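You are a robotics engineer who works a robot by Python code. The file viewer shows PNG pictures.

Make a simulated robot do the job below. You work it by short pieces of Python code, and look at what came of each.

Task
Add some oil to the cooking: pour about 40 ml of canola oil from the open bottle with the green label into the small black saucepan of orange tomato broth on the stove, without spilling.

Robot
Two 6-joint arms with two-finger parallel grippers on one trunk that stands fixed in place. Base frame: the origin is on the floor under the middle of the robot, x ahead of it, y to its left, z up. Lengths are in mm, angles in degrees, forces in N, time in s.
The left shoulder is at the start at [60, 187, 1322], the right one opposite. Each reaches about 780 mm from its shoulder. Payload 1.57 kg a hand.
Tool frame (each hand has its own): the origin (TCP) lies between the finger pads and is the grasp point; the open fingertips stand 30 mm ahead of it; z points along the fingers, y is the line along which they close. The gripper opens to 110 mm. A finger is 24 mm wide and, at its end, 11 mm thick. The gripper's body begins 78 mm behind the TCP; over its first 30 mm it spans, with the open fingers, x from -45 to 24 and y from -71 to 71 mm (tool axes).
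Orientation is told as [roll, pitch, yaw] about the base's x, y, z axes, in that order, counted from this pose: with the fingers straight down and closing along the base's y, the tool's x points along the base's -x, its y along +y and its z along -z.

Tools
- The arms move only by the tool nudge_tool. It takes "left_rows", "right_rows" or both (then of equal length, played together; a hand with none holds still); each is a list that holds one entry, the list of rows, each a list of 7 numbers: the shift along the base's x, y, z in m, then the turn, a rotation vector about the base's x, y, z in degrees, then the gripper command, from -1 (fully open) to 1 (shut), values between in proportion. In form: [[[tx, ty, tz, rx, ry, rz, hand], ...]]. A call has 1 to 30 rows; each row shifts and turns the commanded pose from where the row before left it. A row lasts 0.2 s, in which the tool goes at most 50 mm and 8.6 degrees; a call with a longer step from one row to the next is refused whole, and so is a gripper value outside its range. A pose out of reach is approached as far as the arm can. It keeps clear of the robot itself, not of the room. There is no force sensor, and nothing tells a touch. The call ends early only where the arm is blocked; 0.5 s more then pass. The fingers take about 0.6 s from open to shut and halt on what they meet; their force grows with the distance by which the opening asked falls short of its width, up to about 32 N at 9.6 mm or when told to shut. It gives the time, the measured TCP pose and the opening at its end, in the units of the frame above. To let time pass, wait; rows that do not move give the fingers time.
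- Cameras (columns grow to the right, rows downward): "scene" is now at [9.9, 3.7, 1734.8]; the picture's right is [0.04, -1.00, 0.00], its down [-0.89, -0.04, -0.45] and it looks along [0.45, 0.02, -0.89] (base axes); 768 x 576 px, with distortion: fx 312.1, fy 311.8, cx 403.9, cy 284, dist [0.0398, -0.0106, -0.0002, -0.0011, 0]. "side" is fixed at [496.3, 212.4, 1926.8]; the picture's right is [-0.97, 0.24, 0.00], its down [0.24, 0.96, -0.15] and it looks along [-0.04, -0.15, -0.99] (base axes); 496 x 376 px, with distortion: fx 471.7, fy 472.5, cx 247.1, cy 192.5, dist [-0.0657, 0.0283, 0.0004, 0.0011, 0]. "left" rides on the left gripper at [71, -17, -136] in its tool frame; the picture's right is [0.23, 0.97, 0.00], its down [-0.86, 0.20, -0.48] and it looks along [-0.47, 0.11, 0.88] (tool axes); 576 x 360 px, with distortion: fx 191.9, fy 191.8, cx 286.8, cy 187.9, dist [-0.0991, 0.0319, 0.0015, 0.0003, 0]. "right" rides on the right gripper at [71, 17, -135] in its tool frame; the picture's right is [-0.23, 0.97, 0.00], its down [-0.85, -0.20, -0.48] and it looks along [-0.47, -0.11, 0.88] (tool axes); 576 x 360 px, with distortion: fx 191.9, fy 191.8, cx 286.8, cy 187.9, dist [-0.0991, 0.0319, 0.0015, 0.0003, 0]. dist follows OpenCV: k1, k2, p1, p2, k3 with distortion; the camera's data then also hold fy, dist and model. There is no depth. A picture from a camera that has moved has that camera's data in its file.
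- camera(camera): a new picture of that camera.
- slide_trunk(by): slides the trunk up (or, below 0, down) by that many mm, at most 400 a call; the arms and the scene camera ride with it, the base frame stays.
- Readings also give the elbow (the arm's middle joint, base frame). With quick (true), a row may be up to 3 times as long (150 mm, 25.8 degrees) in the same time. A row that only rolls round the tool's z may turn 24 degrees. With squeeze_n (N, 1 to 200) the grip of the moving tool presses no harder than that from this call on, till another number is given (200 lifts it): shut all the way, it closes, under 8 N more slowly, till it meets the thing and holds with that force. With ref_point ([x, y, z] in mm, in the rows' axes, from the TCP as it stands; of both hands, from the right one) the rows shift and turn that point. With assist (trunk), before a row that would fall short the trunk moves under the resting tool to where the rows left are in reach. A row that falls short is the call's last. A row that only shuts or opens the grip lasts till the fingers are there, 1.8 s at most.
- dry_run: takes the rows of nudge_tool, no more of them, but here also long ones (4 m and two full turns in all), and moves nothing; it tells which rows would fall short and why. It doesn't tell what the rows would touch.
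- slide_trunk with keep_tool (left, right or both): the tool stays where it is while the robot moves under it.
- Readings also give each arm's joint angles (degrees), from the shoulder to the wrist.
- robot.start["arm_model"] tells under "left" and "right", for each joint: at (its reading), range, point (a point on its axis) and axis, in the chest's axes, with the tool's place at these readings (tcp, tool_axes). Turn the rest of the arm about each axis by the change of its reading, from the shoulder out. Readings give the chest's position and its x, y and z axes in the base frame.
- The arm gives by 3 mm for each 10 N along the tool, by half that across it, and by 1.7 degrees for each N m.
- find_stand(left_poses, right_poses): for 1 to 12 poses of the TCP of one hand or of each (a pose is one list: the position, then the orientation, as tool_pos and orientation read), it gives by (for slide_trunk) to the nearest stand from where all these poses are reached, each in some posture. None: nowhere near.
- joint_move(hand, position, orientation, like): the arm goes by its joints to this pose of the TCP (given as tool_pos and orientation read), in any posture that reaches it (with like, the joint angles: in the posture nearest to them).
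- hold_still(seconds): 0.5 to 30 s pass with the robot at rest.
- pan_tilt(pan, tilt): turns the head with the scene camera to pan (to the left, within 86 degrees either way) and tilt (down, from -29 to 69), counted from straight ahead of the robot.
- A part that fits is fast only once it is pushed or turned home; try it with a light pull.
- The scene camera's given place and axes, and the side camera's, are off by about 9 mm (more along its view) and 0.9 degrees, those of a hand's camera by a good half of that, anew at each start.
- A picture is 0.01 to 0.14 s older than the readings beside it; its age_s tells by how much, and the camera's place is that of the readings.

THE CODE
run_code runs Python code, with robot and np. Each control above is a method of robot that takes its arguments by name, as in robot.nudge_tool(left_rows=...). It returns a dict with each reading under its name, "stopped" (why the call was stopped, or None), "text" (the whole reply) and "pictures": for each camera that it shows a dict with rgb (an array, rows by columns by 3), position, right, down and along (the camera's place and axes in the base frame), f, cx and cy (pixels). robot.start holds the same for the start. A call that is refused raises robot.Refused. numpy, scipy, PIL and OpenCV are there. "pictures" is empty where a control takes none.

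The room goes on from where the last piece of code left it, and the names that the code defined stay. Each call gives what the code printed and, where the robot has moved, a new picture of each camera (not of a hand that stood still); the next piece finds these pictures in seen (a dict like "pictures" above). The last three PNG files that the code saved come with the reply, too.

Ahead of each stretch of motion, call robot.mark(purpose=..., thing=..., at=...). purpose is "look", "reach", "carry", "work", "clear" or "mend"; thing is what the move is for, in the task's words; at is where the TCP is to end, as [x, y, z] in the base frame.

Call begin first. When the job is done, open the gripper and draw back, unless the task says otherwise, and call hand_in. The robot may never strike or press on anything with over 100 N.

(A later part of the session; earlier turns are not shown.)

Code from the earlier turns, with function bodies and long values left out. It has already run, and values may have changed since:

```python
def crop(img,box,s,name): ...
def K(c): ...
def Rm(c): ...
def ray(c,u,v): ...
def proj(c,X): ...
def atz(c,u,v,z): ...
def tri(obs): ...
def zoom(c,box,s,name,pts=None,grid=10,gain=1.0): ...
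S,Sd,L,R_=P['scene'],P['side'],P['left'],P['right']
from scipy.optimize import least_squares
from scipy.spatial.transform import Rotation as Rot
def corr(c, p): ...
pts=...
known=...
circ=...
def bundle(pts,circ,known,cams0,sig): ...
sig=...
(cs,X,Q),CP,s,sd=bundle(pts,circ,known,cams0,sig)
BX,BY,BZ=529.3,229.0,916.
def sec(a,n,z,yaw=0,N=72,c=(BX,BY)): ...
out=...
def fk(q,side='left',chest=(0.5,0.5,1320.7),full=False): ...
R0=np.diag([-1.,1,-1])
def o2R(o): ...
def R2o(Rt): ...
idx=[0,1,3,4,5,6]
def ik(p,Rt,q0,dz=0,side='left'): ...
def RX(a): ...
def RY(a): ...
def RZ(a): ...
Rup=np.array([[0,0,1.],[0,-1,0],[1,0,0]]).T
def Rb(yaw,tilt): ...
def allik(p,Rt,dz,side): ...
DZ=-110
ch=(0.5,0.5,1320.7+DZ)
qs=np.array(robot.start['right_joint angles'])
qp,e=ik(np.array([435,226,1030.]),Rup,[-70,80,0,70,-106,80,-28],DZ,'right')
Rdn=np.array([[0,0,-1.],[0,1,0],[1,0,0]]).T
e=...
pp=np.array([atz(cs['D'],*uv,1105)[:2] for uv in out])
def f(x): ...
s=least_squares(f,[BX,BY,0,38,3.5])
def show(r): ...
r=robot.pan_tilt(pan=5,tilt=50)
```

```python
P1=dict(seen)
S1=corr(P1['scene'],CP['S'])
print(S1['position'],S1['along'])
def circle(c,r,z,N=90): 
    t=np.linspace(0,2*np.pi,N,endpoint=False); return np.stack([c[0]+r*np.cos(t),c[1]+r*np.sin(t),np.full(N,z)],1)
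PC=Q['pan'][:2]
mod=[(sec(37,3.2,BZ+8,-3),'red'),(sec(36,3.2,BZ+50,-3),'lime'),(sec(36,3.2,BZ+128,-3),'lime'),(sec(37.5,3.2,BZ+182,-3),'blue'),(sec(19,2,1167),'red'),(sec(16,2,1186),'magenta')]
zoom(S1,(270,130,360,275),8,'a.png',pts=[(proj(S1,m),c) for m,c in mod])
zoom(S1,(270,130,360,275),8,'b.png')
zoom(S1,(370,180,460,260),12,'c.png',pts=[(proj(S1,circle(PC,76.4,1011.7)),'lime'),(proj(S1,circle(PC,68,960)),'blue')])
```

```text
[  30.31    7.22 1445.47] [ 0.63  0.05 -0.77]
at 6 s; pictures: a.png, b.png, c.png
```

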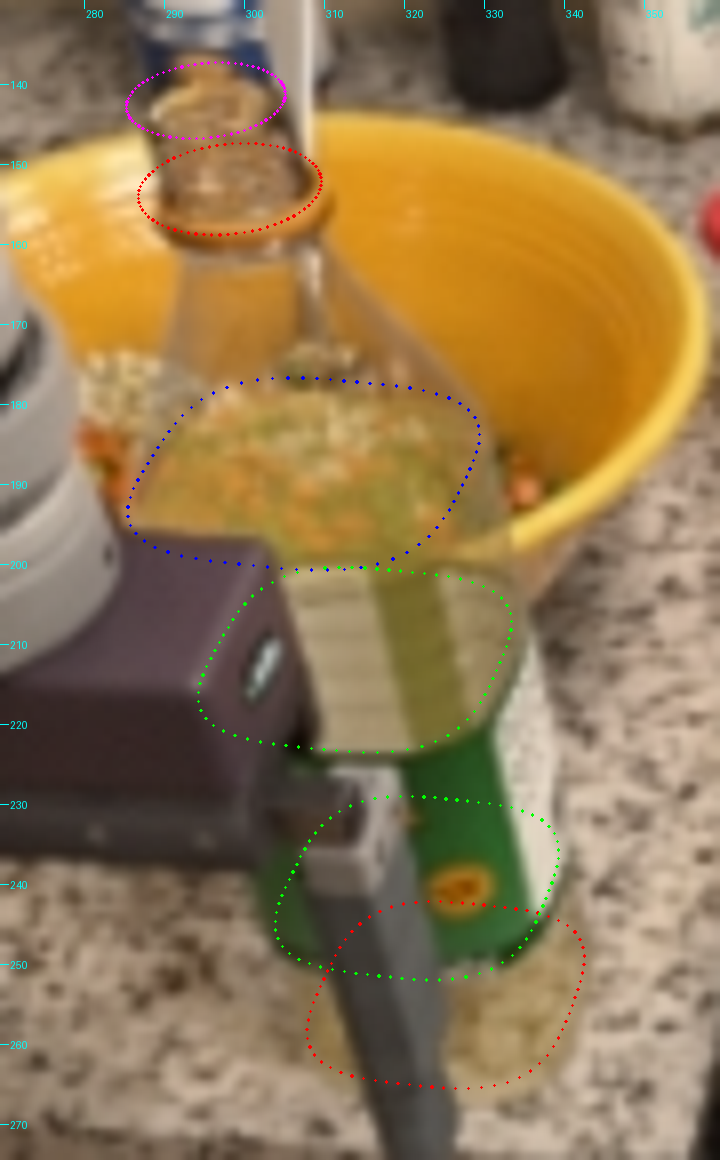

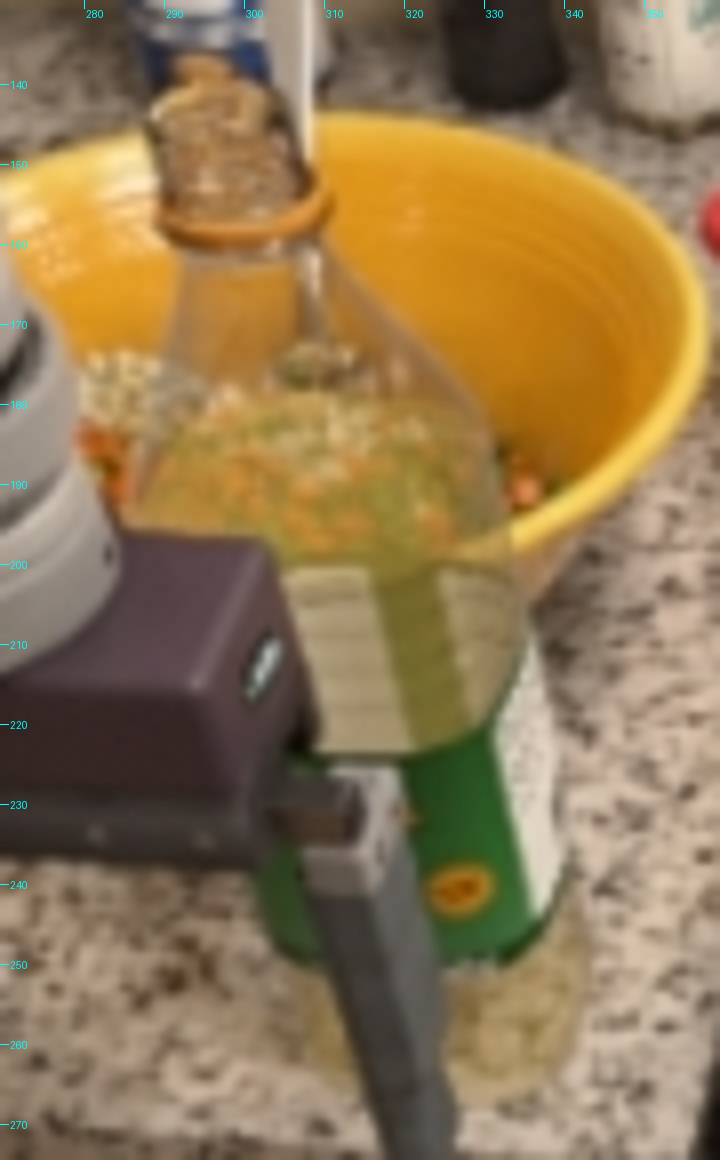

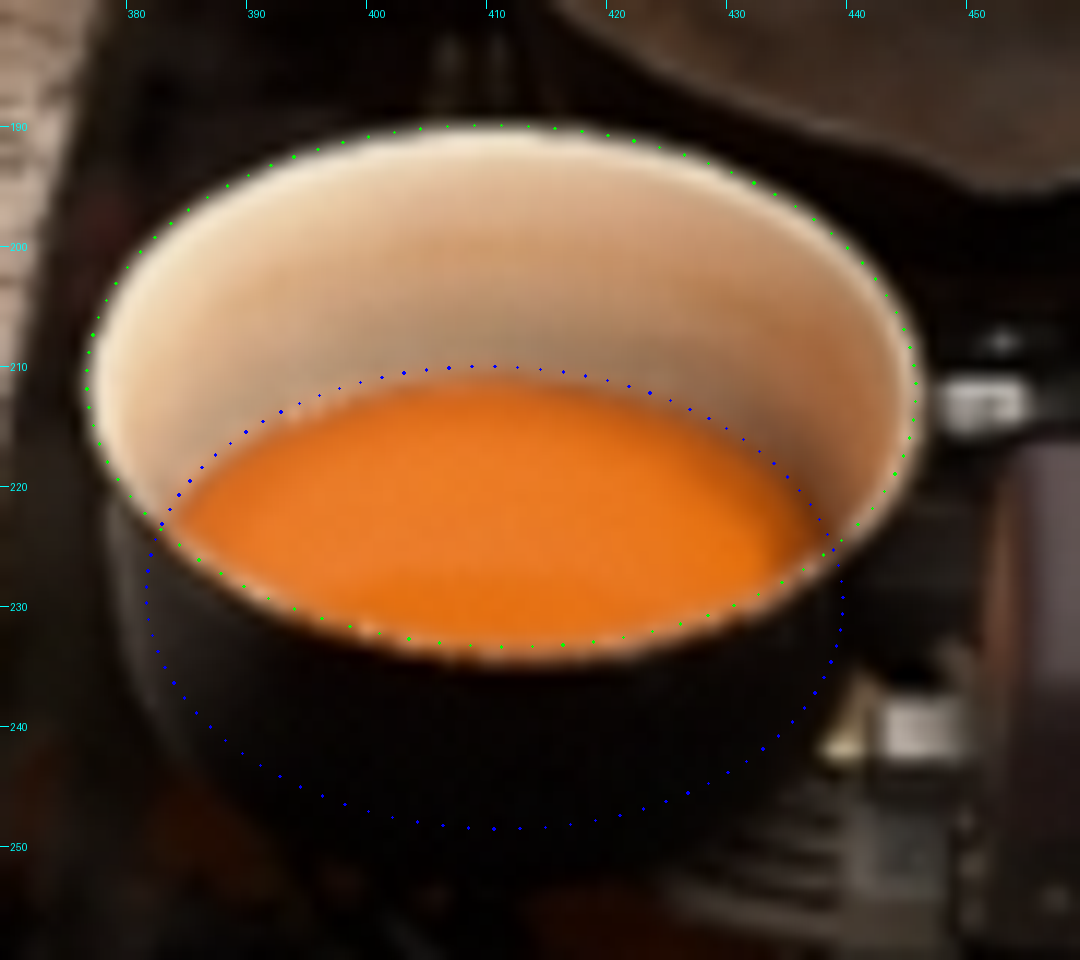

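```python
for dz in (-308,-400,-420,-430,-440):
    ql,e=ik(np.array([396.4,248.8,1032.7]),R0,r['left_joint angles'],dz)
    qr,e2=ik(np.array([394.9,-95,1013.3]),R0,r['right_joint angles'],dz,'right')
    print(dz,ql.round(),e.round(1),qr.round(),e2.round(1))
for dz in (-420,-430,-440):
  for yw in (17,19,21):
    d=RZ(yw)@[0,-1,0]; n=RZ(yw)@[1,0,0]
    tcp=np.r_[PC,1027]-199*d-12*n
    q,e=ik(tcp,Rb(yw,78)@Rdn,[-10,0,0,130,40,-40,-100],dz)
    print(dz,yw,tcp.round(),q.round(),'bowl clear',((Q['bowl'][:2]-tcp[:2])@n[:2]-139-39).round())
  print('grasp',ik(np.array([529,228,1020.]),RZ(-3)@Rdn,[10,0,0,130,0,-40,0],dz)[0].round())
```

```text
-308 [ 10.  12.   0.  89.   0.  80. -10.] 0.0 [-15.  13.   0.  91.  -0.  76.  15.] 0.0
-400 [ 10.  15.   0.  63.   0. 102. -10.] 0.0 [-15.  14.   0.  68.  -0.  98.  15.] 0.0
-420 [ 10.  17.   0.  55.   0. 108. -10.] 0.0 [-15.  16.   0.  61.  -0. 103.  15.] 0.0
-430 [ 10.  18.   0.  50.   0. 112. -10.] 0.0 [-15.  17.   0.  57.  -0. 106.  15.] 0.0
-440 [ 10.  20.   0.  44.   0. 115. -10.] 0.0 [-15.  19.   0.  52.  -0. 109.  15.] 0.0
-420 17 [ 526.  222. 1027.] [  -9.    1.    0.  135.   34.  -52. -100.] bowl clear 29.0
-420 19 [ 519.  220. 1027.] [ -11.    1.    0.  136.   39.  -54. -104.] bowl clear 37.0
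-420 21 [ 513.  217. 1027.] [ -14.    1.    0.  136.   44.  -56. -107.] bowl clear 45.0
grasp [ 13.   2.   0. 137. -21. -50.  14.]
-430 17 [ 526.  222. 1027.] [  -9.   -0.    0.  134.   35.  -49. -102.] bowl clear 29.0
-430 19 [ 519.  220. 1027.] [ -11.   -1.    0.  134.   40.  -52. -106.] bowl clear 37.0
-430 21 [ 513.  217. 1027.] [ -14.   -1.    0.  135.   46.  -54. -109.] bowl clear 45.0
grasp [ 13.   0.   0. 136. -22. -48.  15.]
-440 17 [ 526.  222. 1027.] [  -9.   -1.    0.  133.   36.  -47. -104.] bowl clear 29.0
-440 19 [ 519.  220. 1027.] [ -11.   -2.    0.  133.   42.  -50. -108.] bowl clear 37.0
-440 21 [ 513.  217. 1027.] [ -14.   -2.    0.  133.   47.  -52. -111.] bowl clear 45.0
grasp [ 13.  -1.   0. 134. -23. -46.  17.]
at 6 s; pictures: none, as the robot has not moved
```

```python
robot.mark(purpose='reach',thing='bottle of canola oil',at=[396,249,1033])
r=robot.slide_trunk(by=-126,keep_tool='both'); show(r); print(r['text'])
```

```text
stopped None; time_s 8.1; left_tool_pos [396.7, 249.9, 1031.6]; left_orientation [0.0, 0.1, 0.1]; left_gripper_width 109.9; left_joint angles [10.4, 19.1, 0.0, 47.1, 0.0, 113.7, -10.4]; right_tool_pos [395.2, -95.0, 1014.1]; chest position [0.8, 0.5, 885.0]; 
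time_s: 8.1
left_tool_pos: [396.7, 249.9, 1031.6]
left_orientation: [0.0, 0.1, 0.1]
left_gripper_width: 109.9
left_joint angles: [10.4, 19.1, 0.0, 47.1, 0.0, 113.7, -10.4]
left_elbow: [184.5, 210.8, 1144.8]
right_tool_pos: [395.2, -95.0, 1014.1]
right_orientation: [0.0, 0.2, 0.0]
right_gripper_width: 109.9
right_joint angles: [-15.4, 17.8, 0.0, 53.9, 0.0, 108.4, 15.4]
right_elbow: [173.8, -158.1, 1144.9]
trunk travel left (down, up): [-414.0, 576.0]
chest position: [0.8, 0.5, 885.0]
chest axes: [[1.0, 0.0, -0.0012], [0.0, 1.0, -0.0004], [0.0012, 0.0004, 1.0]]
head pan, tilt: [5.0, 49.9]
at 8 s; pictures: scene, side
```

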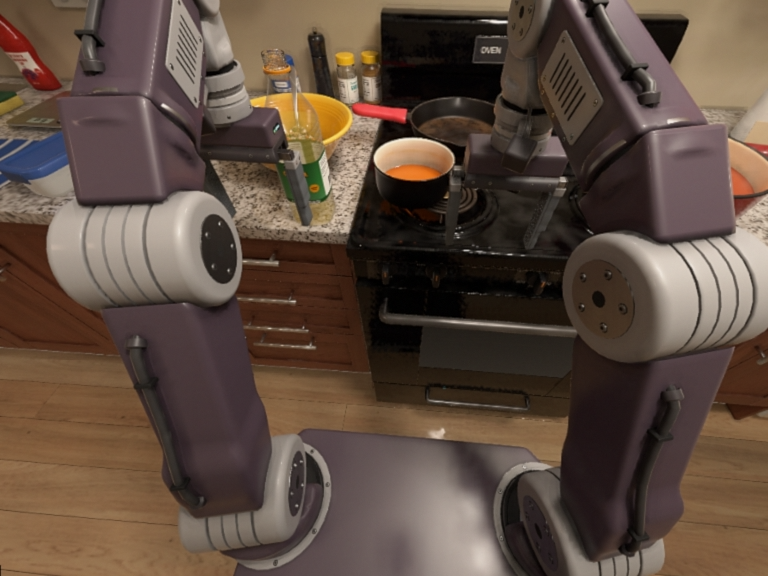

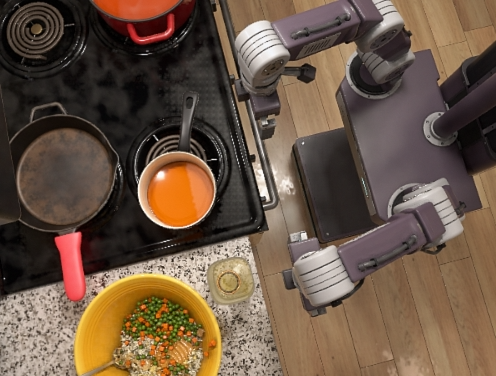

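```python
P2=dict(seen)
S2=corr(P2['scene'],CP['S'])
print(S2['position'],S2['along'])
zoom(S2,(245,40,345,230),7,'a.png',pts=[(proj(S2,m),c) for m,c in mod])
zoom(S2,(245,40,345,180),9,'b.png')
zoom(S2,(365,130,465,215),12,'c.png',pts=[(proj(S2,circle(PC,76.4,1011.7)),'lime'),(proj(S2,circle(PC,68,957)),'blue')])
DZ=885-1320.7
def rows_from(poses,p0,R0_,grip):
    rows=[];p=np.array(p0,float);Rr=R0_
    for i,(pp_,Rn) in enumerate(poses):
        g=grip[i] if hasattr(grip,'__len__') else grip
        rows.append([float(a) for a in list((np.array(pp_)-p)/1000)+list(np.degrees(Rot.from_matrix(Rn@Rr.T).as_rotvec()))+[g]]); p=np.array(pp_,float);Rr=Rn
    return rows
from scipy.interpolate import PchipInterpolator as PI
pt=[90,70,50,35,20,10,0]
xs=PI(pt[::-1],[528,512,490,462,436,412,396.7]); 
az=np.degrees(np.arctan2(228-187.4,528-59.3)); print(az)
poses=[];q=np.array(r['left_joint angles'])
for p_ in [86,80,72,64,56,48,40,33,26,20,14,9,5,2,0]:
    x=float(xs(p_)); w=np.clip((90-p_)/45,0,1); w=w*w*(3-2*w)
    y=249.9*(1-w)+w*(187.4+(x-59.3)*np.tan(np.radians(az)))
    z=1020+11.6*p_/90
    yw=az*w
    Rt=RZ(yw)@RY(p_)@Rdn; poses.append(([x,y,z],Rt))
    q,e=ik(np.array([x,y,z]),Rt,q,DZ); print(p_,np.round([x,y,z]),q.round())
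rows=rows_from(poses,r['left_tool_pos'],o2R(r['left_orientation']),-1)
print(robot.dry_run(left_rows=[rows])['text'])
```

```text
[  30.51    7.32 1319.47] [ 0.63  0.05 -0.78]
4.9507499260245815
86 [ 399.  249. 1031.] [ 11.  15.   0.  54.   1. 107. -10.]
80 [ 403.  246. 1030.] [ 11.   9.   0.  64.   2.  98. -10.]
72 [ 410.  239. 1029.] [10.  2.  0. 75.  3. 86. -8.]
64 [ 418.  231. 1028.] [ 8. -4.  0. 85.  2. 73. -6.]
56 [ 428.  224. 1027.] [ 7. -9.  0. 94.  1. 61. -3.]
48 [ 439.  221. 1026.] [  5. -13.   0. 103.   0.  48.  -0.]
40 [ 453.  221. 1025.] [  5. -15.   0. 110.   0.  35.  -0.]
33 [ 466.  223. 1024.] [  5. -16.   0. 117.   0.  23.  -0.]
26 [ 478.  224. 1023.] [  5. -16.   0. 123.   0.  10.  -0.]
20 [ 490.  225. 1023.] [  5. -15.   0. 127.  -1.  -2.   1.]
14 [ 504.  226. 1022.] [  5. -12.   0. 131.  -0. -15.   0.]
9 [ 514.  227. 1021.] [  5.  -9.   0. 133.  -0. -25.   0.]
5 [ 521.  227. 1021.] [  5.  -6.   0. 135.  -0. -34.   0.]
2 [ 525.  228. 1020.] [  5.  -3.   0. 136.  -0. -40.   0.]
0 [ 528.  228. 1020.] [  5.  -2.   0. 136.  -0. -44.   0.]
every row is in reach
at 8 s; pictures: scene, side, a.png, b.png, c.png
```

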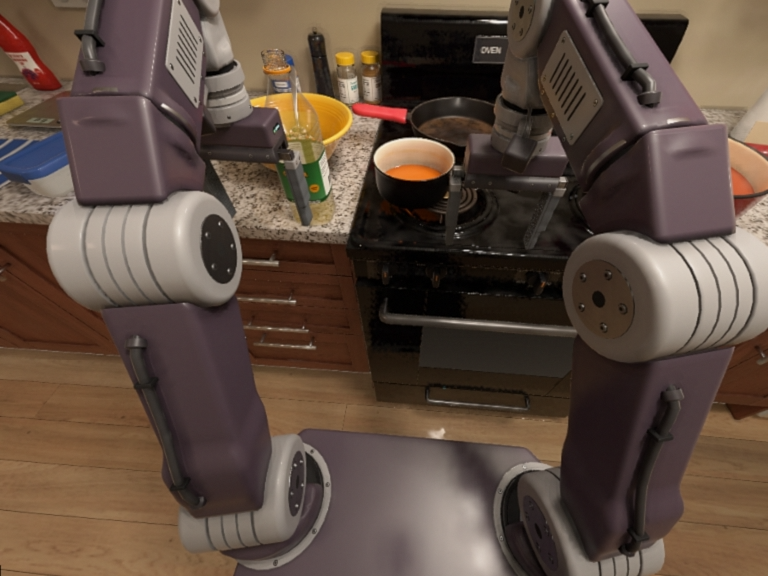

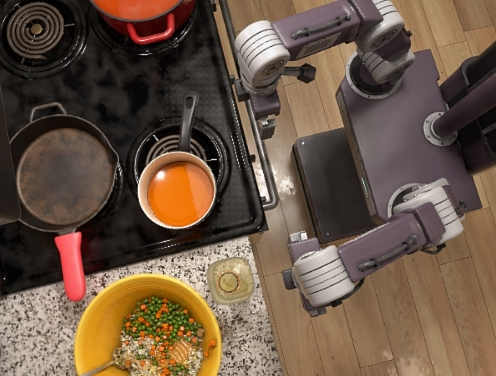

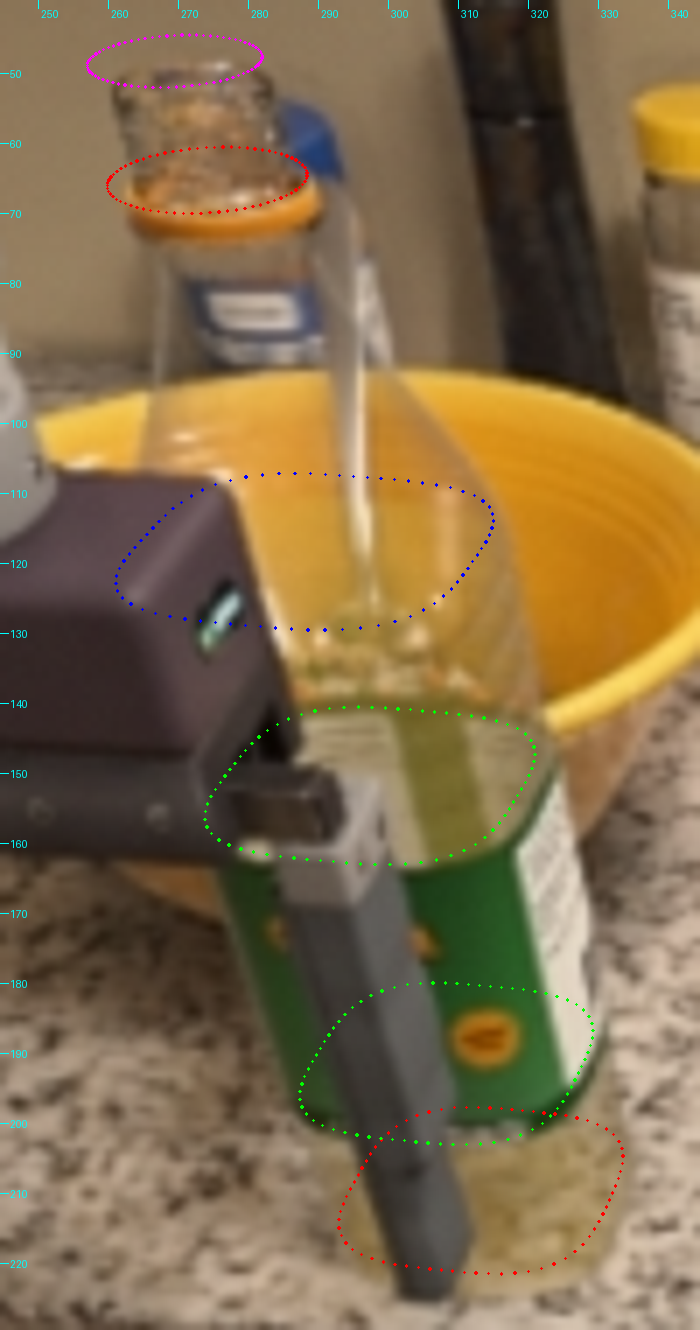

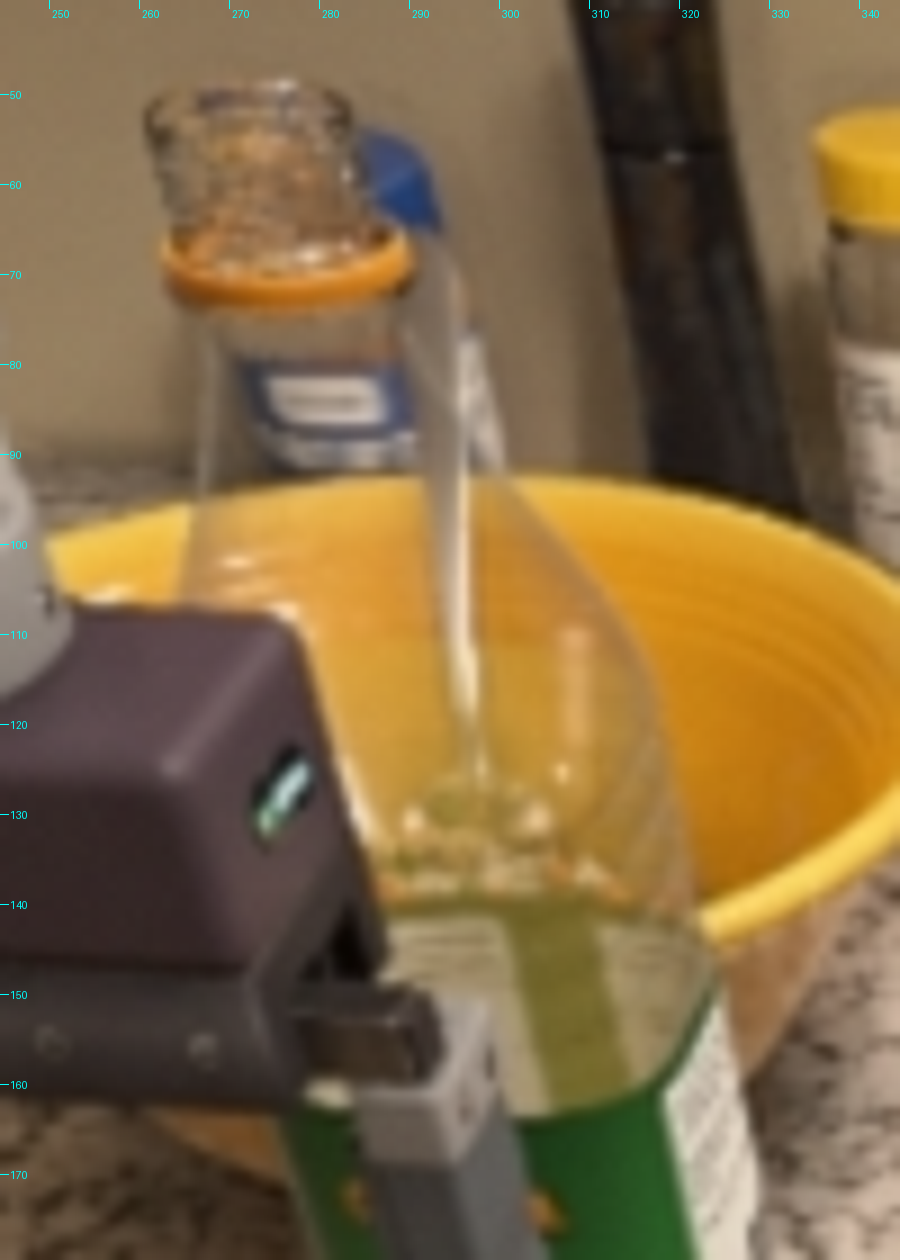

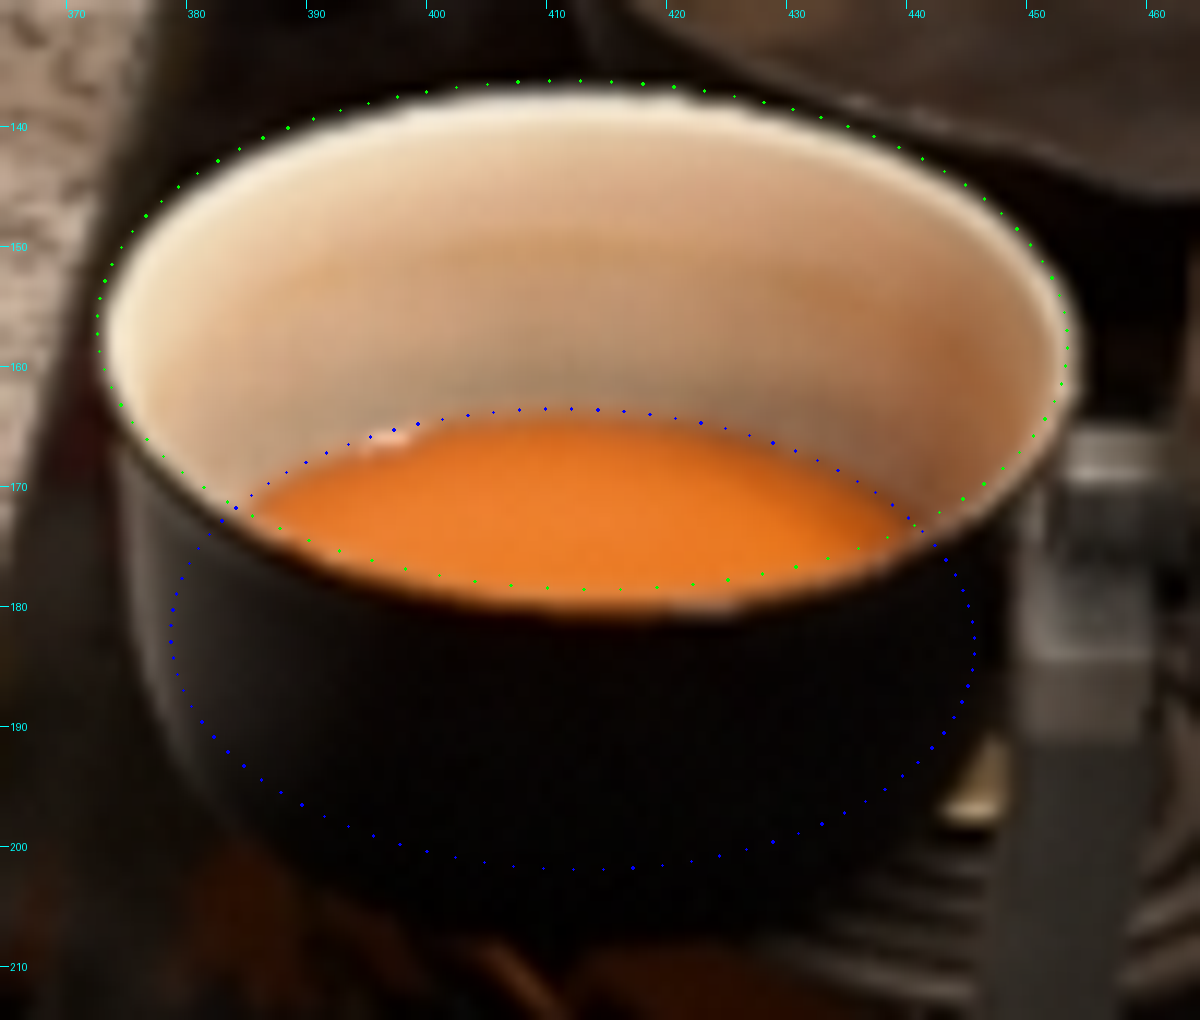

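```python
robot.mark(purpose='reach',thing='bottle of canola oil',at=[528,228,1020])
rows=rows_from(poses[:7],r['left_tool_pos'],o2R(r['left_orientation']),-1)
r=robot.nudge_tool(left_rows=[rows]); show(r)
```

```text
stopped None; time_s 9.9; left_tool_pos [453.8, 222.5, 1026.0]; left_orientation [0.2, -49.9, 4.7]; left_gripper_width 109.9; left_joint angles [4.9, -15.7, 0.0, 110.5, -0.1, 35.1, -0.1]; right_tool_pos [394.8, -95.0, 1013.9]; chest position [0.2, -0.0, 884.9];
at 10 s; pictures: scene, left, side
```

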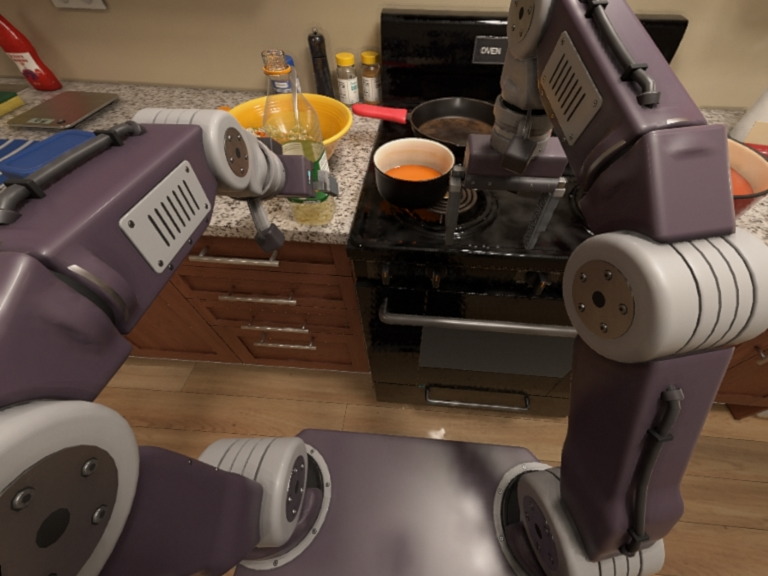

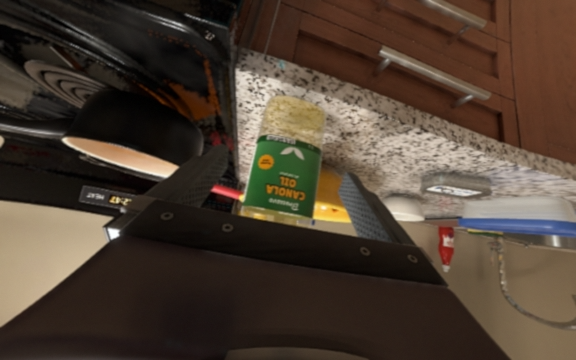

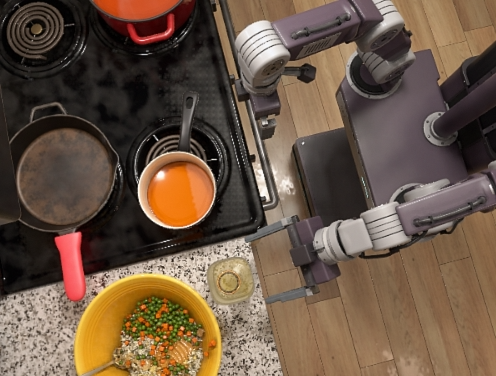

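```python
P3=dict(seen)
L3=corr(P3['left'],CP['L']); S3=corr(P3['scene'],CP['S']); D3=corr(P3['side'],CP['D'])
zoom(L3,(215,80,345,235),7,'a.png',pts=[(proj(L3,m),c) for m,c in mod])
zoom(S3,(245,40,345,180),9,'b.png')
tips=[np.array(r['left_tool_pos'])+o2R(r['left_orientation'])@[0,sg*60.5,30] for sg in (1,-1)]
zoom(D3,(195,215,325,320),9,'c.png',pts=[(proj(D3,tips),'red'),(proj(D3,sec(38.9,3.13,1105,-4)),'blue')])
```

```text
at 10 s; pictures: a.png, b.png, c.png
```

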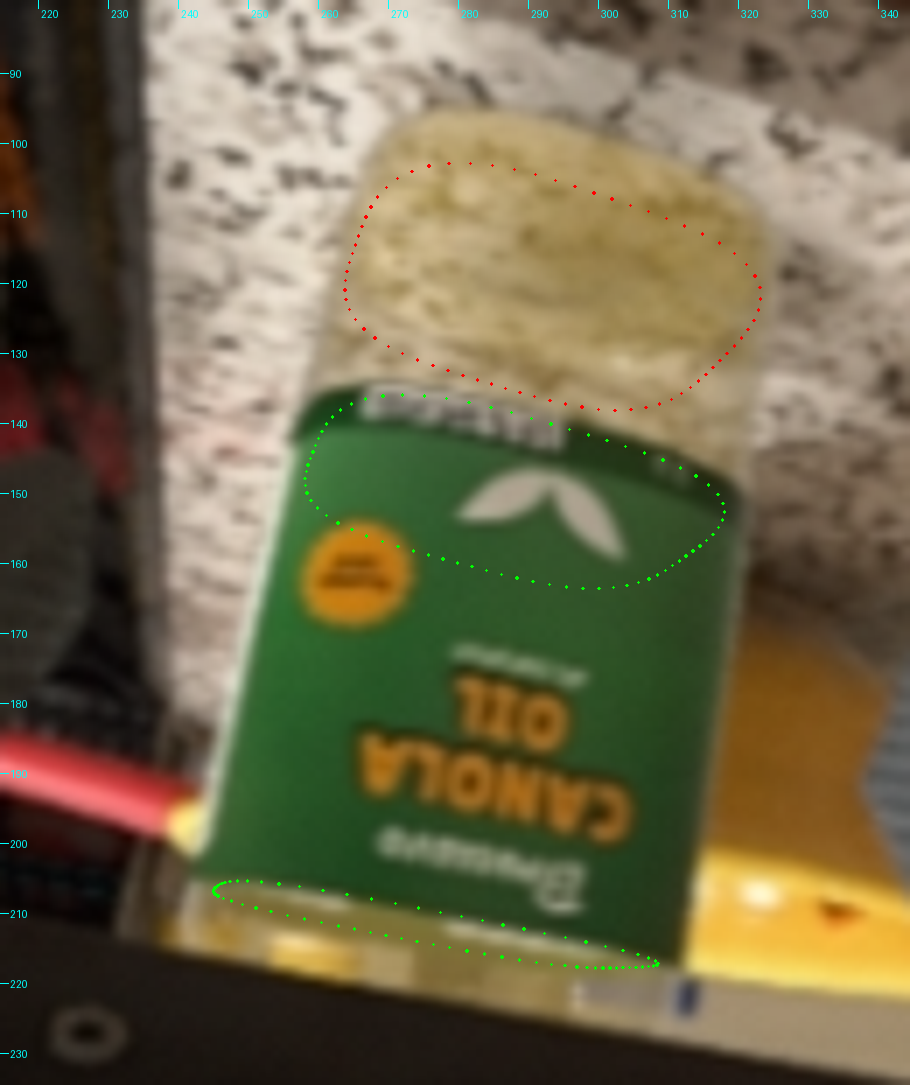

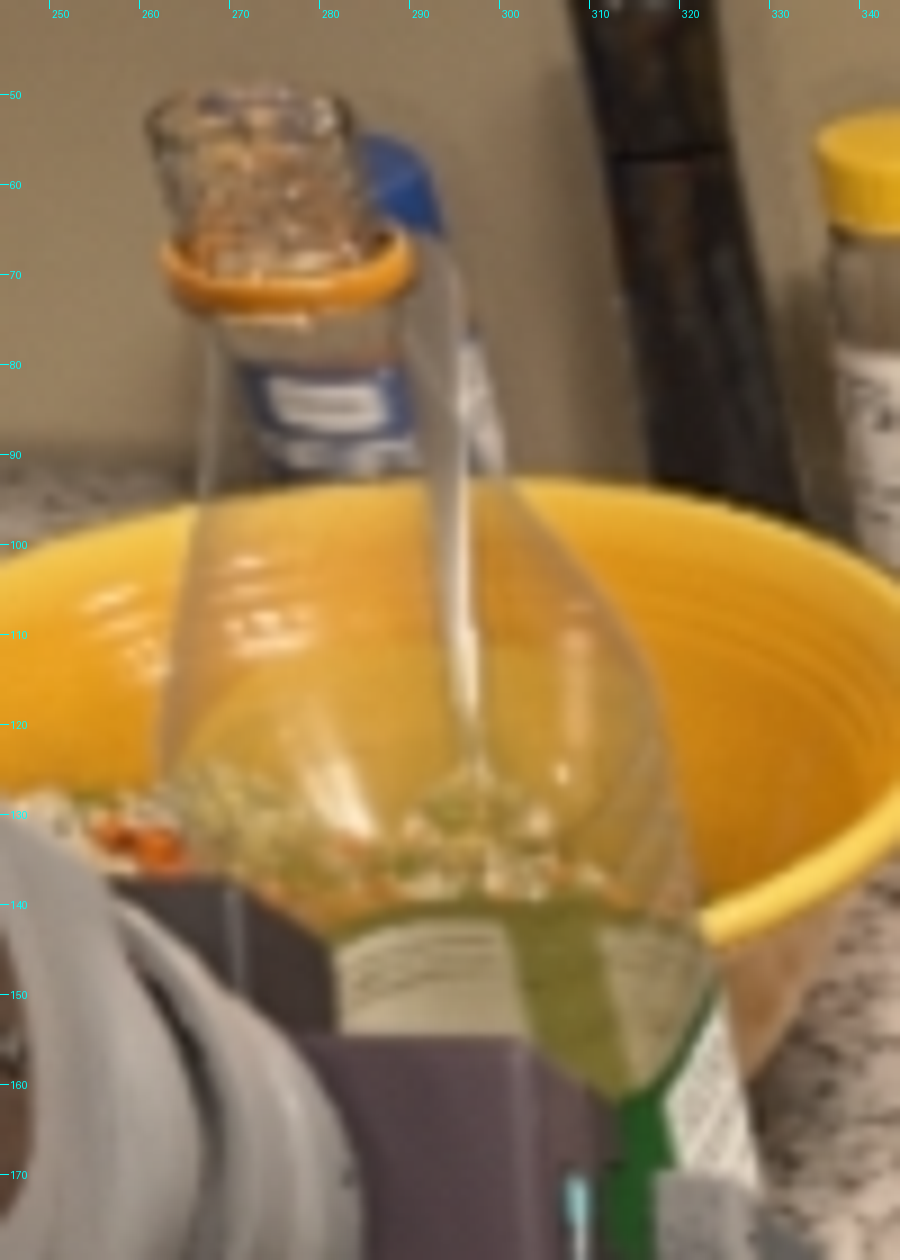

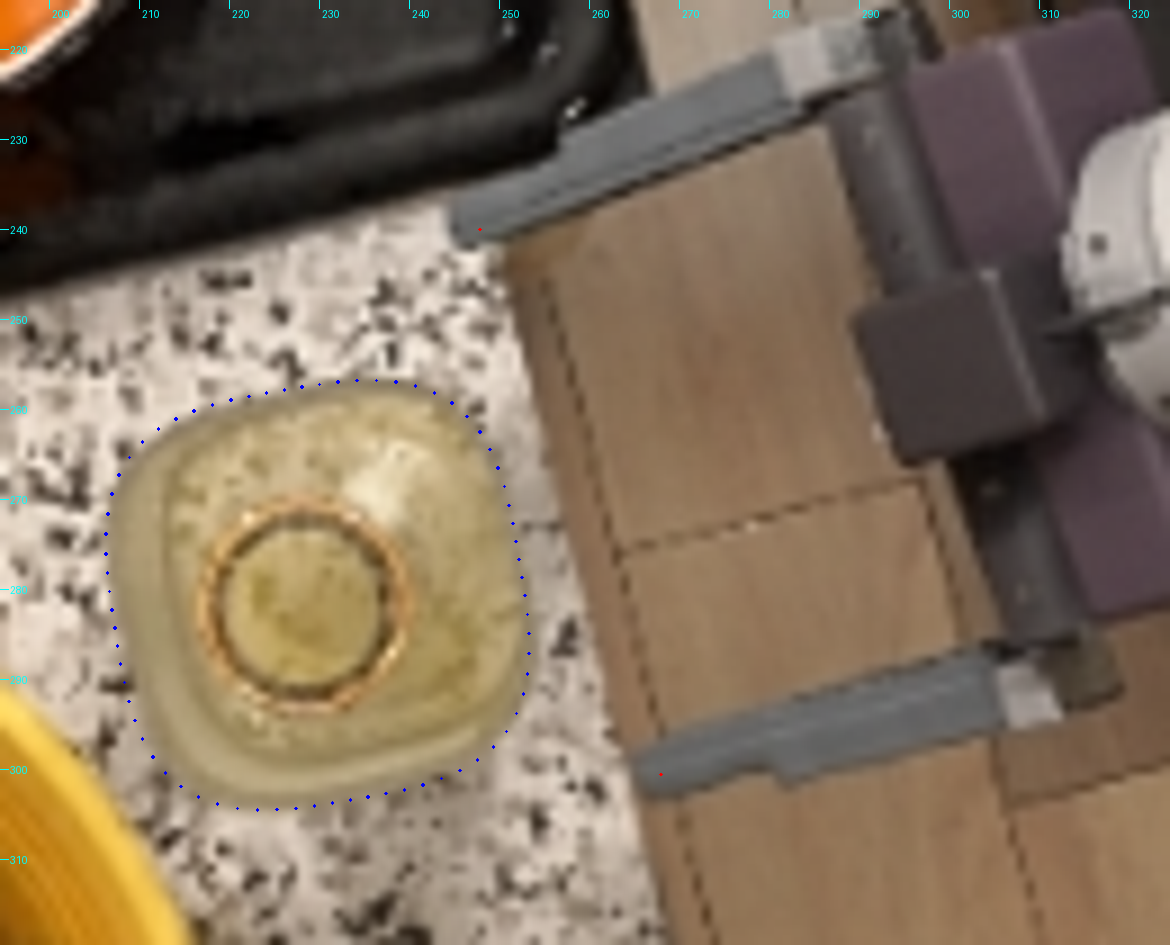

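```python
views={'S':('S',S),'D':('D',Sd),'L':('L',L),'R':('R',R_),'S1':('S',P1['scene']),'S2':('S',P2['scene']),'S3':('S',P3['scene']),'L3':('L',P3['left']),'R1':('R',P1['right'])}
circ2={k:dict(v) for k,v in circ.items()}
circ2['pan']['S2']=[(373,157),(412,136.7),(454.3,159),(413,180.8),(385,143.2),(441,144),(385,173.8),(441,175)]
circ2['pan']['S1']=[(376.7,212),(411,189.7),(446.5,212.5),(412,234.6),(387,196),(436,196.5),(388,228.5),(437,228)]
circ2['ring']['S3']=[(262.5,68),(290.6,67),(276,72.3),(266,71.2),(287,70.3)]
circ2['ring']['S1']=[(311,154),(298,159),(307,157.3),(290,157.7)]
circ2['top']={'S3':[(260.8,53),(283.3,52),(272,49),(272,55.7)],'R':[(497.4,172),(484,184),(492,167.5),(478,179),(493,179.5)],'D':[(218.3,282),(238,282),(228.3,272),(228,292.5)]}
circ2['bowl']['S3']=[(300,92.5),(270,95.3),(330,95.8),(352,112),(335,139.3)]
sq={
'lt':{'L3':[(242,205),(260,207),(280,210.5),(300,214.7),(312,218)][:0],
      'S2':[(284,162.7),(305,163.7),(315,162),(319,158.5),(324,148),(290,139.8),(305,139.5),(318,141)],
      'R':[(417,150),(419,143),(425,137.3),(437,134.3),(446,135.5),(450.7,142),(450,152),(446,159.5)],
      'S':[(320,231.7),(330,232),(337,230),(313,230.7)],'L':[(262,157.6),(272,158.8),(280,162)]},
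'lb':{'L3':[(256.3,141),(259,136.5),(265,134.7),(280,136),(295,139),(310,143.5),(319,149)],
      'S2':[(289,198),(296,200.5),(315,201.3),(322,200.5),(328,194)],
      'R':[(400.3,148),(401,139),(404,133),(411,129.7),(422,126.3)],'S':[(324,246.3),(338,246.3),(343.5,243)]},
'oil':{'S3':[(280,111.3),(290,111),(303,111.3),(312,116),(270,116.5),(264,124)],
      'S1':[(305,178.5),(315,178.5),(324,181),(295,182),(287,191)],'S':[(318,196),(327,196.3),(311,200)],
      'R':[(467.5,143),(467.7,150),(460,139.5),(444,175.5)]},
}
sil=[('L3',(241.5,204)),('L3',(312.7,217)),('L3',(255.5,145)),('L3',(320.3,152)),('L3',(248,175)),('L3',(317,185))]
ck=['S','D','L','R']; pk=list(pts)
names=['panx','pany','panz','panr','bowlx','bowly','bowlz','bowlr','bx','by','yaw','a','n','ringz','ringr','topz','topr','ltz','lbz','oilz','oila']
v0=[595,36,1012,76,713,317,1015,139,529,229,-3,39,3.2,1165,19,1183,15.5,1044,966,1096,37]
x0=np.r_[np.concatenate([CP[c] for c in ck]),np.concatenate([X[k] for k in pk]),v0]
def un(x):
    cp={c:x[6*i:6*i+6] for i,c in enumerate(ck)}
    cs={k:corr(v[1],cp[v[0]]) for k,v in views.items()}; o=24
    X={k:x[o+3*i:o+3*i+3] for i,k in enumerate(pk)}; o+=3*len(pk)
    return cp,cs,X,dict(zip(names,x[o:]))
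def cdist(c,curve,uv):
    p=proj(c,curve); a=p; b=np.roll(p,-1,0); ab=b-a
    t=np.clip(((uv-a)*ab).sum(1)/(ab*ab).sum(1),0,1); dd=np.linalg.norm(a+t[:,None]*ab-uv,axis=1); i=dd.argmin()
    return dd[i]*np.sign(ab[i,0]*(uv[1]-a[i,1])-ab[i,1]*(uv[0]-a[i,0]))
def res(x):
    cp,cs,X,v=un(x); r_=[]
    for c in ck: r_+=list(cp[c]/sig[c])
    for k in pk:
        for c,uv in pts[k].items(): r_+=list((proj(cs[c],X[k])[0]-uv)/0.8)
    for c,uv,Xk in known: r_+=list((proj(cs[c],Xk)[0]-uv)/1.5)
    b=(v['bx'],v['by'])
    cur={'pan':circle((v['panx'],v['pany']),v['panr'],v['panz']),'bowl':circle((v['bowlx'],v['bowly']),v['bowlr'],v['bowlz']),'ring':circle(b,v['ringr'],v['ringz']),'top':circle(b,v['topr'],v['topz']),
         'lt':sec(v['a'],v['n'],v['ltz'],v['yaw'],c=b),'lb':sec(v['a'],v['n'],v['lbz'],v['yaw'],c=b),'oil':sec(v['oila'],v['n'],v['oilz'],v['yaw'],c=b)}
    for k,ob in {**circ2,**sq}.items():
        for c,l in ob.items():
            for uv in l: r_.append(cdist(cs[c],cur[k],np.array(uv))/0.6)
    m=v['n']/(v['n']-1)
    for c,uv in sil:
        o,d=ray(cs[c],*uv); nn=np.array([-d[1],d[0]]); nn/=np.linalg.norm(nn); nb=nn@RZ(v['yaw'])[:2,:2]
        r_.append((abs((o[:2]-b)@nn)-v['a']*(np.abs(nb)**m).sum()**(1/m))/0.7)
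    for uv in out:
        p=(atz(cs['D'],*uv,v['oilz']-8)[:2]-b)@RZ(v['yaw'])[:2,:2]
        r_.append(((np.abs(p)**v['n']).sum()**(1/v['n'])-v['a'])/1.2)
    return np.array(r_)
s=least_squares(res,x0,loss='soft_l1',f_scale=2,max_nfev=25)
CP2,cs2,X2,V=un(s.x); sd=np.sqrt(np.diag(np.linalg.inv(s.jac.T@s.jac)))
print(CP2); print({k:(round(V[k],1),round(e,1)) for k,e in zip(names,sd[-len(names):])}); print(X2['cc'],np.sqrt((s.fun**2).mean()))
print(np.round(s.fun[-150:],1))
```

```text
{'S': array([-1.68, -4.47, -0.75, -0.89,  0.69, -0.11]), 'D': array([-0.49, -0.5 ,  3.44, -0.03, -0.06, -0.36]), 'L': array([-0.04,  5.76, -1.46,  0.3 ,  0.01,  0.13]), 'R': array([ 0.73,  1.13, -0.26, -0.11, -0.17,  0.08])}
{'panx': (np.float64(596.9), np.float64(1.7)), 'pany': (np.float64(34.4), np.float64(1.1)), 'panz': (np.float64(1007.4), np.float64(1.4)), 'panr': (np.float64(77.2), np.float64(0.3)), 'bowlx': (np.float64(716.4), np.float64(2.1)), 'bowly': (np.float64(316.6), np.float64(1.7)), 'bowlz': (np.float64(1011.4), np.float64(1.6)), 'bowlr': (np.float64(139.9), np.float64(0.7)), 'bx': (np.float64(531.9), np.float64(1.4)), 'by': (np.float64(229.0), np.float64(1.1)), 'yaw': (np.float64(-0.9), np.float64(1.5)), 'a': (np.float64(40.3), np.float64(0.4)), 'n': (np.float64(3.0), np.float64(0.2)), 'ringz': (np.float64(1163.2), np.float64(1.3)), 'ringr': (np.float64(19.0), np.float64(0.3)), 'topz': (np.float64(1181.1), np.float64(1.3)), 'topr': (np.float64(15.5), np.float64(0.3)), 'ltz': (np.float64(1041.8), np.float64(1.3)), 'lbz': (np.float64(967.9), np.float64(1.2)), 'oilz': (np.float64(1090.0), np.float64(1.3)), 'oila': (np.float64(39.7), np.float64(0.8))}
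[479.94 150.93 911.48] 0.8452390165930601
[ 1.4  0.4  0.5  0.8  1.1  0.8  0.3 -0.1  0.5  0.1  0.4  0.4  0.   2.  -0.1 -0.1  0.2 -0.6 -1.1 -0.1 -1.  -0.1  0.1  0.  -0.1  0.3  0.5 -1.1 -0.4
 -0.1 -0.3 -0.1 -0.7  1.4  0.3  1.1 -2.6 -1.2 -0.3 -0.8 -0.3 -0.5 -2.1 -0.8  0.8  2.9 -1.8  0.4  1.  -0.2  0.   0.1  0.7  1.   0.1  2.8  1.4  1.3
 -0.3 -0.8 -1.3  0.4  0.8  0.1  0.6 -0.6  0.1 -0.9  0.5  0.2  0.3 -0.6 -0.4  1.3  0.7 -0.   0.2  0.3  0.6  0.4  0.8  0.5 -0.5 -2.9 -0.3  1.3  0.3
  0.1 -0.   0.3  2.2 -0.7  0.   0.  -0.3  0.9  0.2 -0.7  0.3  0.6 -0.  -1.7 -0.9 -0.9  1.  -0.3  0.4  0.6  0.3 -1.3  0.8 -0.  -0.4  0.1  0.8 -0.2
  0.5 -4.9  0.2 -0.1  0.3  0.7 -1.6 -0.4  1.3  0.1 -0.2 -1.3  0.5  0.4 -0.8  1.4  0.3  0.8 -0.9 -1.6  0.2  0.4 -0.4  1.   0.3 -0.3 -0.1 -1.  -1.2
  0.2  2.  -0.1 -0.9 -0.5]
at 10 s; pictures: none, as the robot has not moved
```

```python
BX,BY,BZ=V['bx'],V['by'],912.
PC=np.array([V['panx'],V['pany']]); PZ=V['panz']
for uv in [(288.5,75),(301,93),(306,99.5),(310,105),(316,114),(319,123),(322,141),(267.5,77),(266.3,95),(264.5,104),(263,112),(262,125)]:
    o,d=ray(cs2['S3'],*uv); t=((np.array([BX,BY])-o[:2])@d[:2])/(d[:2]@d[:2]); p=o+t*d
    print(uv,round(p[2]-BZ,1),round(np.linalg.norm(p[:2]-[BX,BY]),1))
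def make(prof,hlip=269,step=1.0):
    g=np.arange(-40,40.01,step); z=np.arange(step/2,hlip,step)
    Xg,Yg=np.meshgrid(g,g,indexing='ij'); cells=[]
    for zz in z:
        a=np.interp(zz,prof[:,0],prof[:,1]); n=np.interp(zz,prof[:,0],prof[:,2])
        w=np.clip((a-(np.abs(Xg)**n+np.abs(Yg)**n)**(1/n))/step+.5,0,1).sum(0)*step
        for yy,ww in zip(g,w):
            if ww>0: cells.append((yy,zz,ww*step*step/1000))
    return np.array(cells)
prof=np.array([[0,0,3],[2,30,3],[10,39,3.1],[175,39,3.1],[190,37.5,3],[205,32,2.7],[222,24,2.3],[240,15.5,2],[246,14,2],[270,14,2]])
cells=make(prof)
V0=cells[cells[:,1]<178,2].sum(); print('V0',V0,'cap',cells[:,2].sum())
def hold(th,cells=cells):
    t=np.radians(th); e=cells[:,0]*np.sin(t)+cells[:,1]*np.cos(t)-(-14*np.sin(t)+269*np.cos(t))
    w=np.clip(.5-e/1.0,0,1)*cells[:,2]; return w.sum(),(w@cells[:,1])/w.sum(),(w@cells[:,0])/w.sum()
for th in range(60,84,2): print(th,np.round(hold(th),1))
```

```text
(288.5, 75) 241.2 13.4
(301, 93) 217.3 25.0
(306, 99.5) 208.1 30.2
(310, 105) 200.1 34.3
(316, 114) 186.6 40.6
(319, 123) 172.7 42.5
(322, 141) 143.4 41.5
(267.5, 77) 241.0 15.6
(266.3, 95) 219.2 24.5
(264.5, 104) 208.0 30.8
(263, 112) 197.8 36.4
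(262, 125) 180.2 43.9
V0 944.626072258312 cap 1156.5979155398709
60 [1125.5  108.3   -0.4]
62 [1115.8  107.5   -0.6]
64 [1103.7  106.5   -0.8]
66 [1088.9  105.4   -1.2]
68 [1070.8  104.    -1.6]
70 [1048.5  102.5   -2.1]
72 [1020.7  100.8   -2.7]
74 [985.3  98.9  -3.6]
76 [939.2  97.   -4.7]
78 [877.1  95.4  -6.5]
80 [794.9  95.2  -9.2]
82 [703.6  95.8 -12.2]
at 10 s; pictures: none, as the robot has not moved
```

```python
q=np.array(r['left_joint angles'],float); poses=[]
G=np.array([530.,229.,1013.])
for p_,x,z,yw in [(34,465,1023.5,5),(27,477.5,1021,5),(20,490.5,1019,5),(14,503,1017,5),(9,514,1015.5,4),(5,522,1014.5,2),(2,527.5,1013.5,0),(0,530,1013,-1)]:
    y=187.4+(x-59.3)*np.tan(np.radians(5.05))
    Rt=RZ(yw)@RY(p_)@Rdn; poses.append(([x,y,z],Rt))
    q,e=ik(np.array([x,y,z]),Rt,q,DZ); print(p_,np.round([x,y,z]),q.round())
def Rread(r,side='left'):
    return o2R(r[side+'_orientation'])
rows=rows_from(poses,r['left_tool_pos'],Rread(r),-1)
d=robot.dry_run(left_rows=[rows]); print(d['text'])
if 'every row is in reach' in d['text']:
    robot.mark(purpose='reach',thing='bottle of canola oil',at=G.tolist())
    r=robot.nudge_tool(left_rows=[rows]); show(r)
```

```text
34 [ 465.  223. 1024.] [  5. -16.   0. 116.   0.  24.  -0.]
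27 [ 478.  224. 1021.] [  5. -16.   0. 122.   1.  11.  -1.]
20 [ 490.  226. 1019.] [  5. -15.   0. 128.  -2.  -3.   2.]
14 [ 503.  227. 1017.] [  5. -12.   0. 132.  -0. -16.   0.]
9 [ 514.  228. 1016.] [  6.  -8.   0. 134.  -5. -27.   4.]
5 [ 522.  228. 1014.] [  8.  -5.   0. 135. -11. -36.   8.]
2 [ 528.  229. 1014.] [ 10.  -2.   0. 136. -15. -43.  11.]
0 [ 530.  229. 1013.] [ 11.   0.   0. 136. -17. -47.  12.]
every row is in reach
stopped None; time_s 12.6; left_tool_pos [528.5, 226.4, 1015.5]; left_orientation [-160.1, -89.8, 158.9]; left_gripper_width 109.9; left_joint angles [11.0, -0.4, 0.0, 136.4, -16.6, -47.4, 11.5]; right_tool_pos [395.0, -95.0, 1013.7]; chest position [0.5, 0.1, 884.9];
at 13 s; pictures: scene, left, side
```

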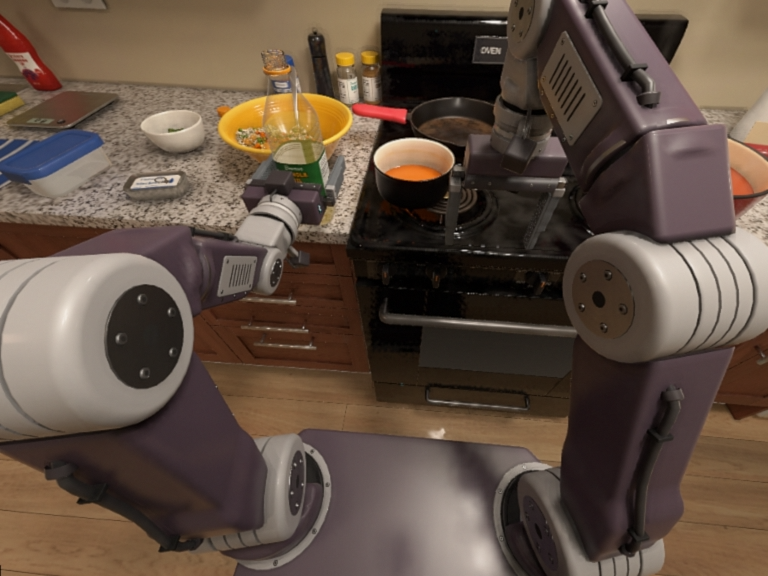

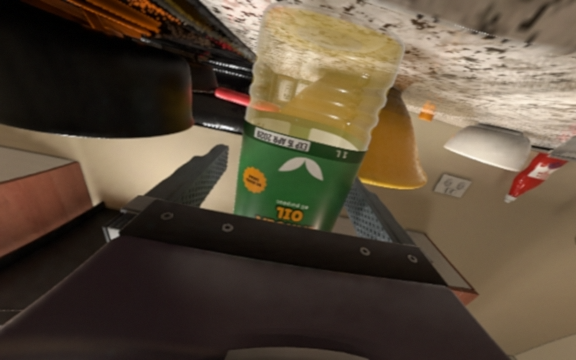

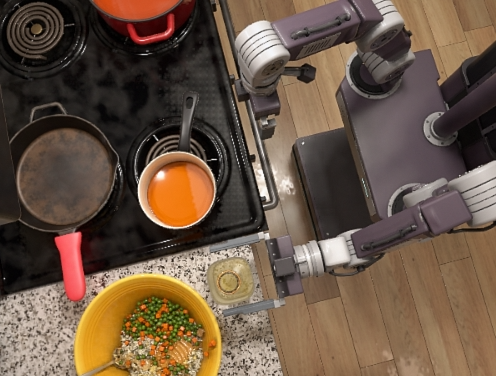

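```python
P4=dict(seen); r4=r
L4=corr(P4['left'],CP2['L']); S4=corr(P4['scene'],CP2['S']); D4=corr(P4['side'],CP2['D'])
def bsec(a,n,z,yaw=-1): return sec(a,n,z,yaw,c=(BX,BY))
mod=[(bsec(39,3,BZ+5),'red'),(bsec(40.3,3,V['lbz']),'lime'),(bsec(40.3,3,V['ltz']),'lime'),(bsec(39.5,3,V['oilz']),'blue'),(bsec(19,2,V['ringz']),'red'),(bsec(15.5,2,V['topz']),'magenta')]
T=np.array(r['left_tool_pos']);A=Rread(r)
fing=[T+A@[0,sg*55,z] for sg in (1,-1) for z in range(-60,31,10)]
zoom(D4,(195,225,295,330),10,'a.png',pts=[(proj(D4,fing),'red')])
zoom(L4,(130,0,450,260),4,'b.png',pts=[(proj(L4,m),c) for m,c in mod[:2]]+[(proj(L4,fing),'cyan')],grid=20)
print(A)
```

```text
[[ 0.    0.02  1.  ]
 [-0.    1.   -0.02]
 [-1.   -0.    0.  ]]
at 13 s; pictures: a.png, b.png
```

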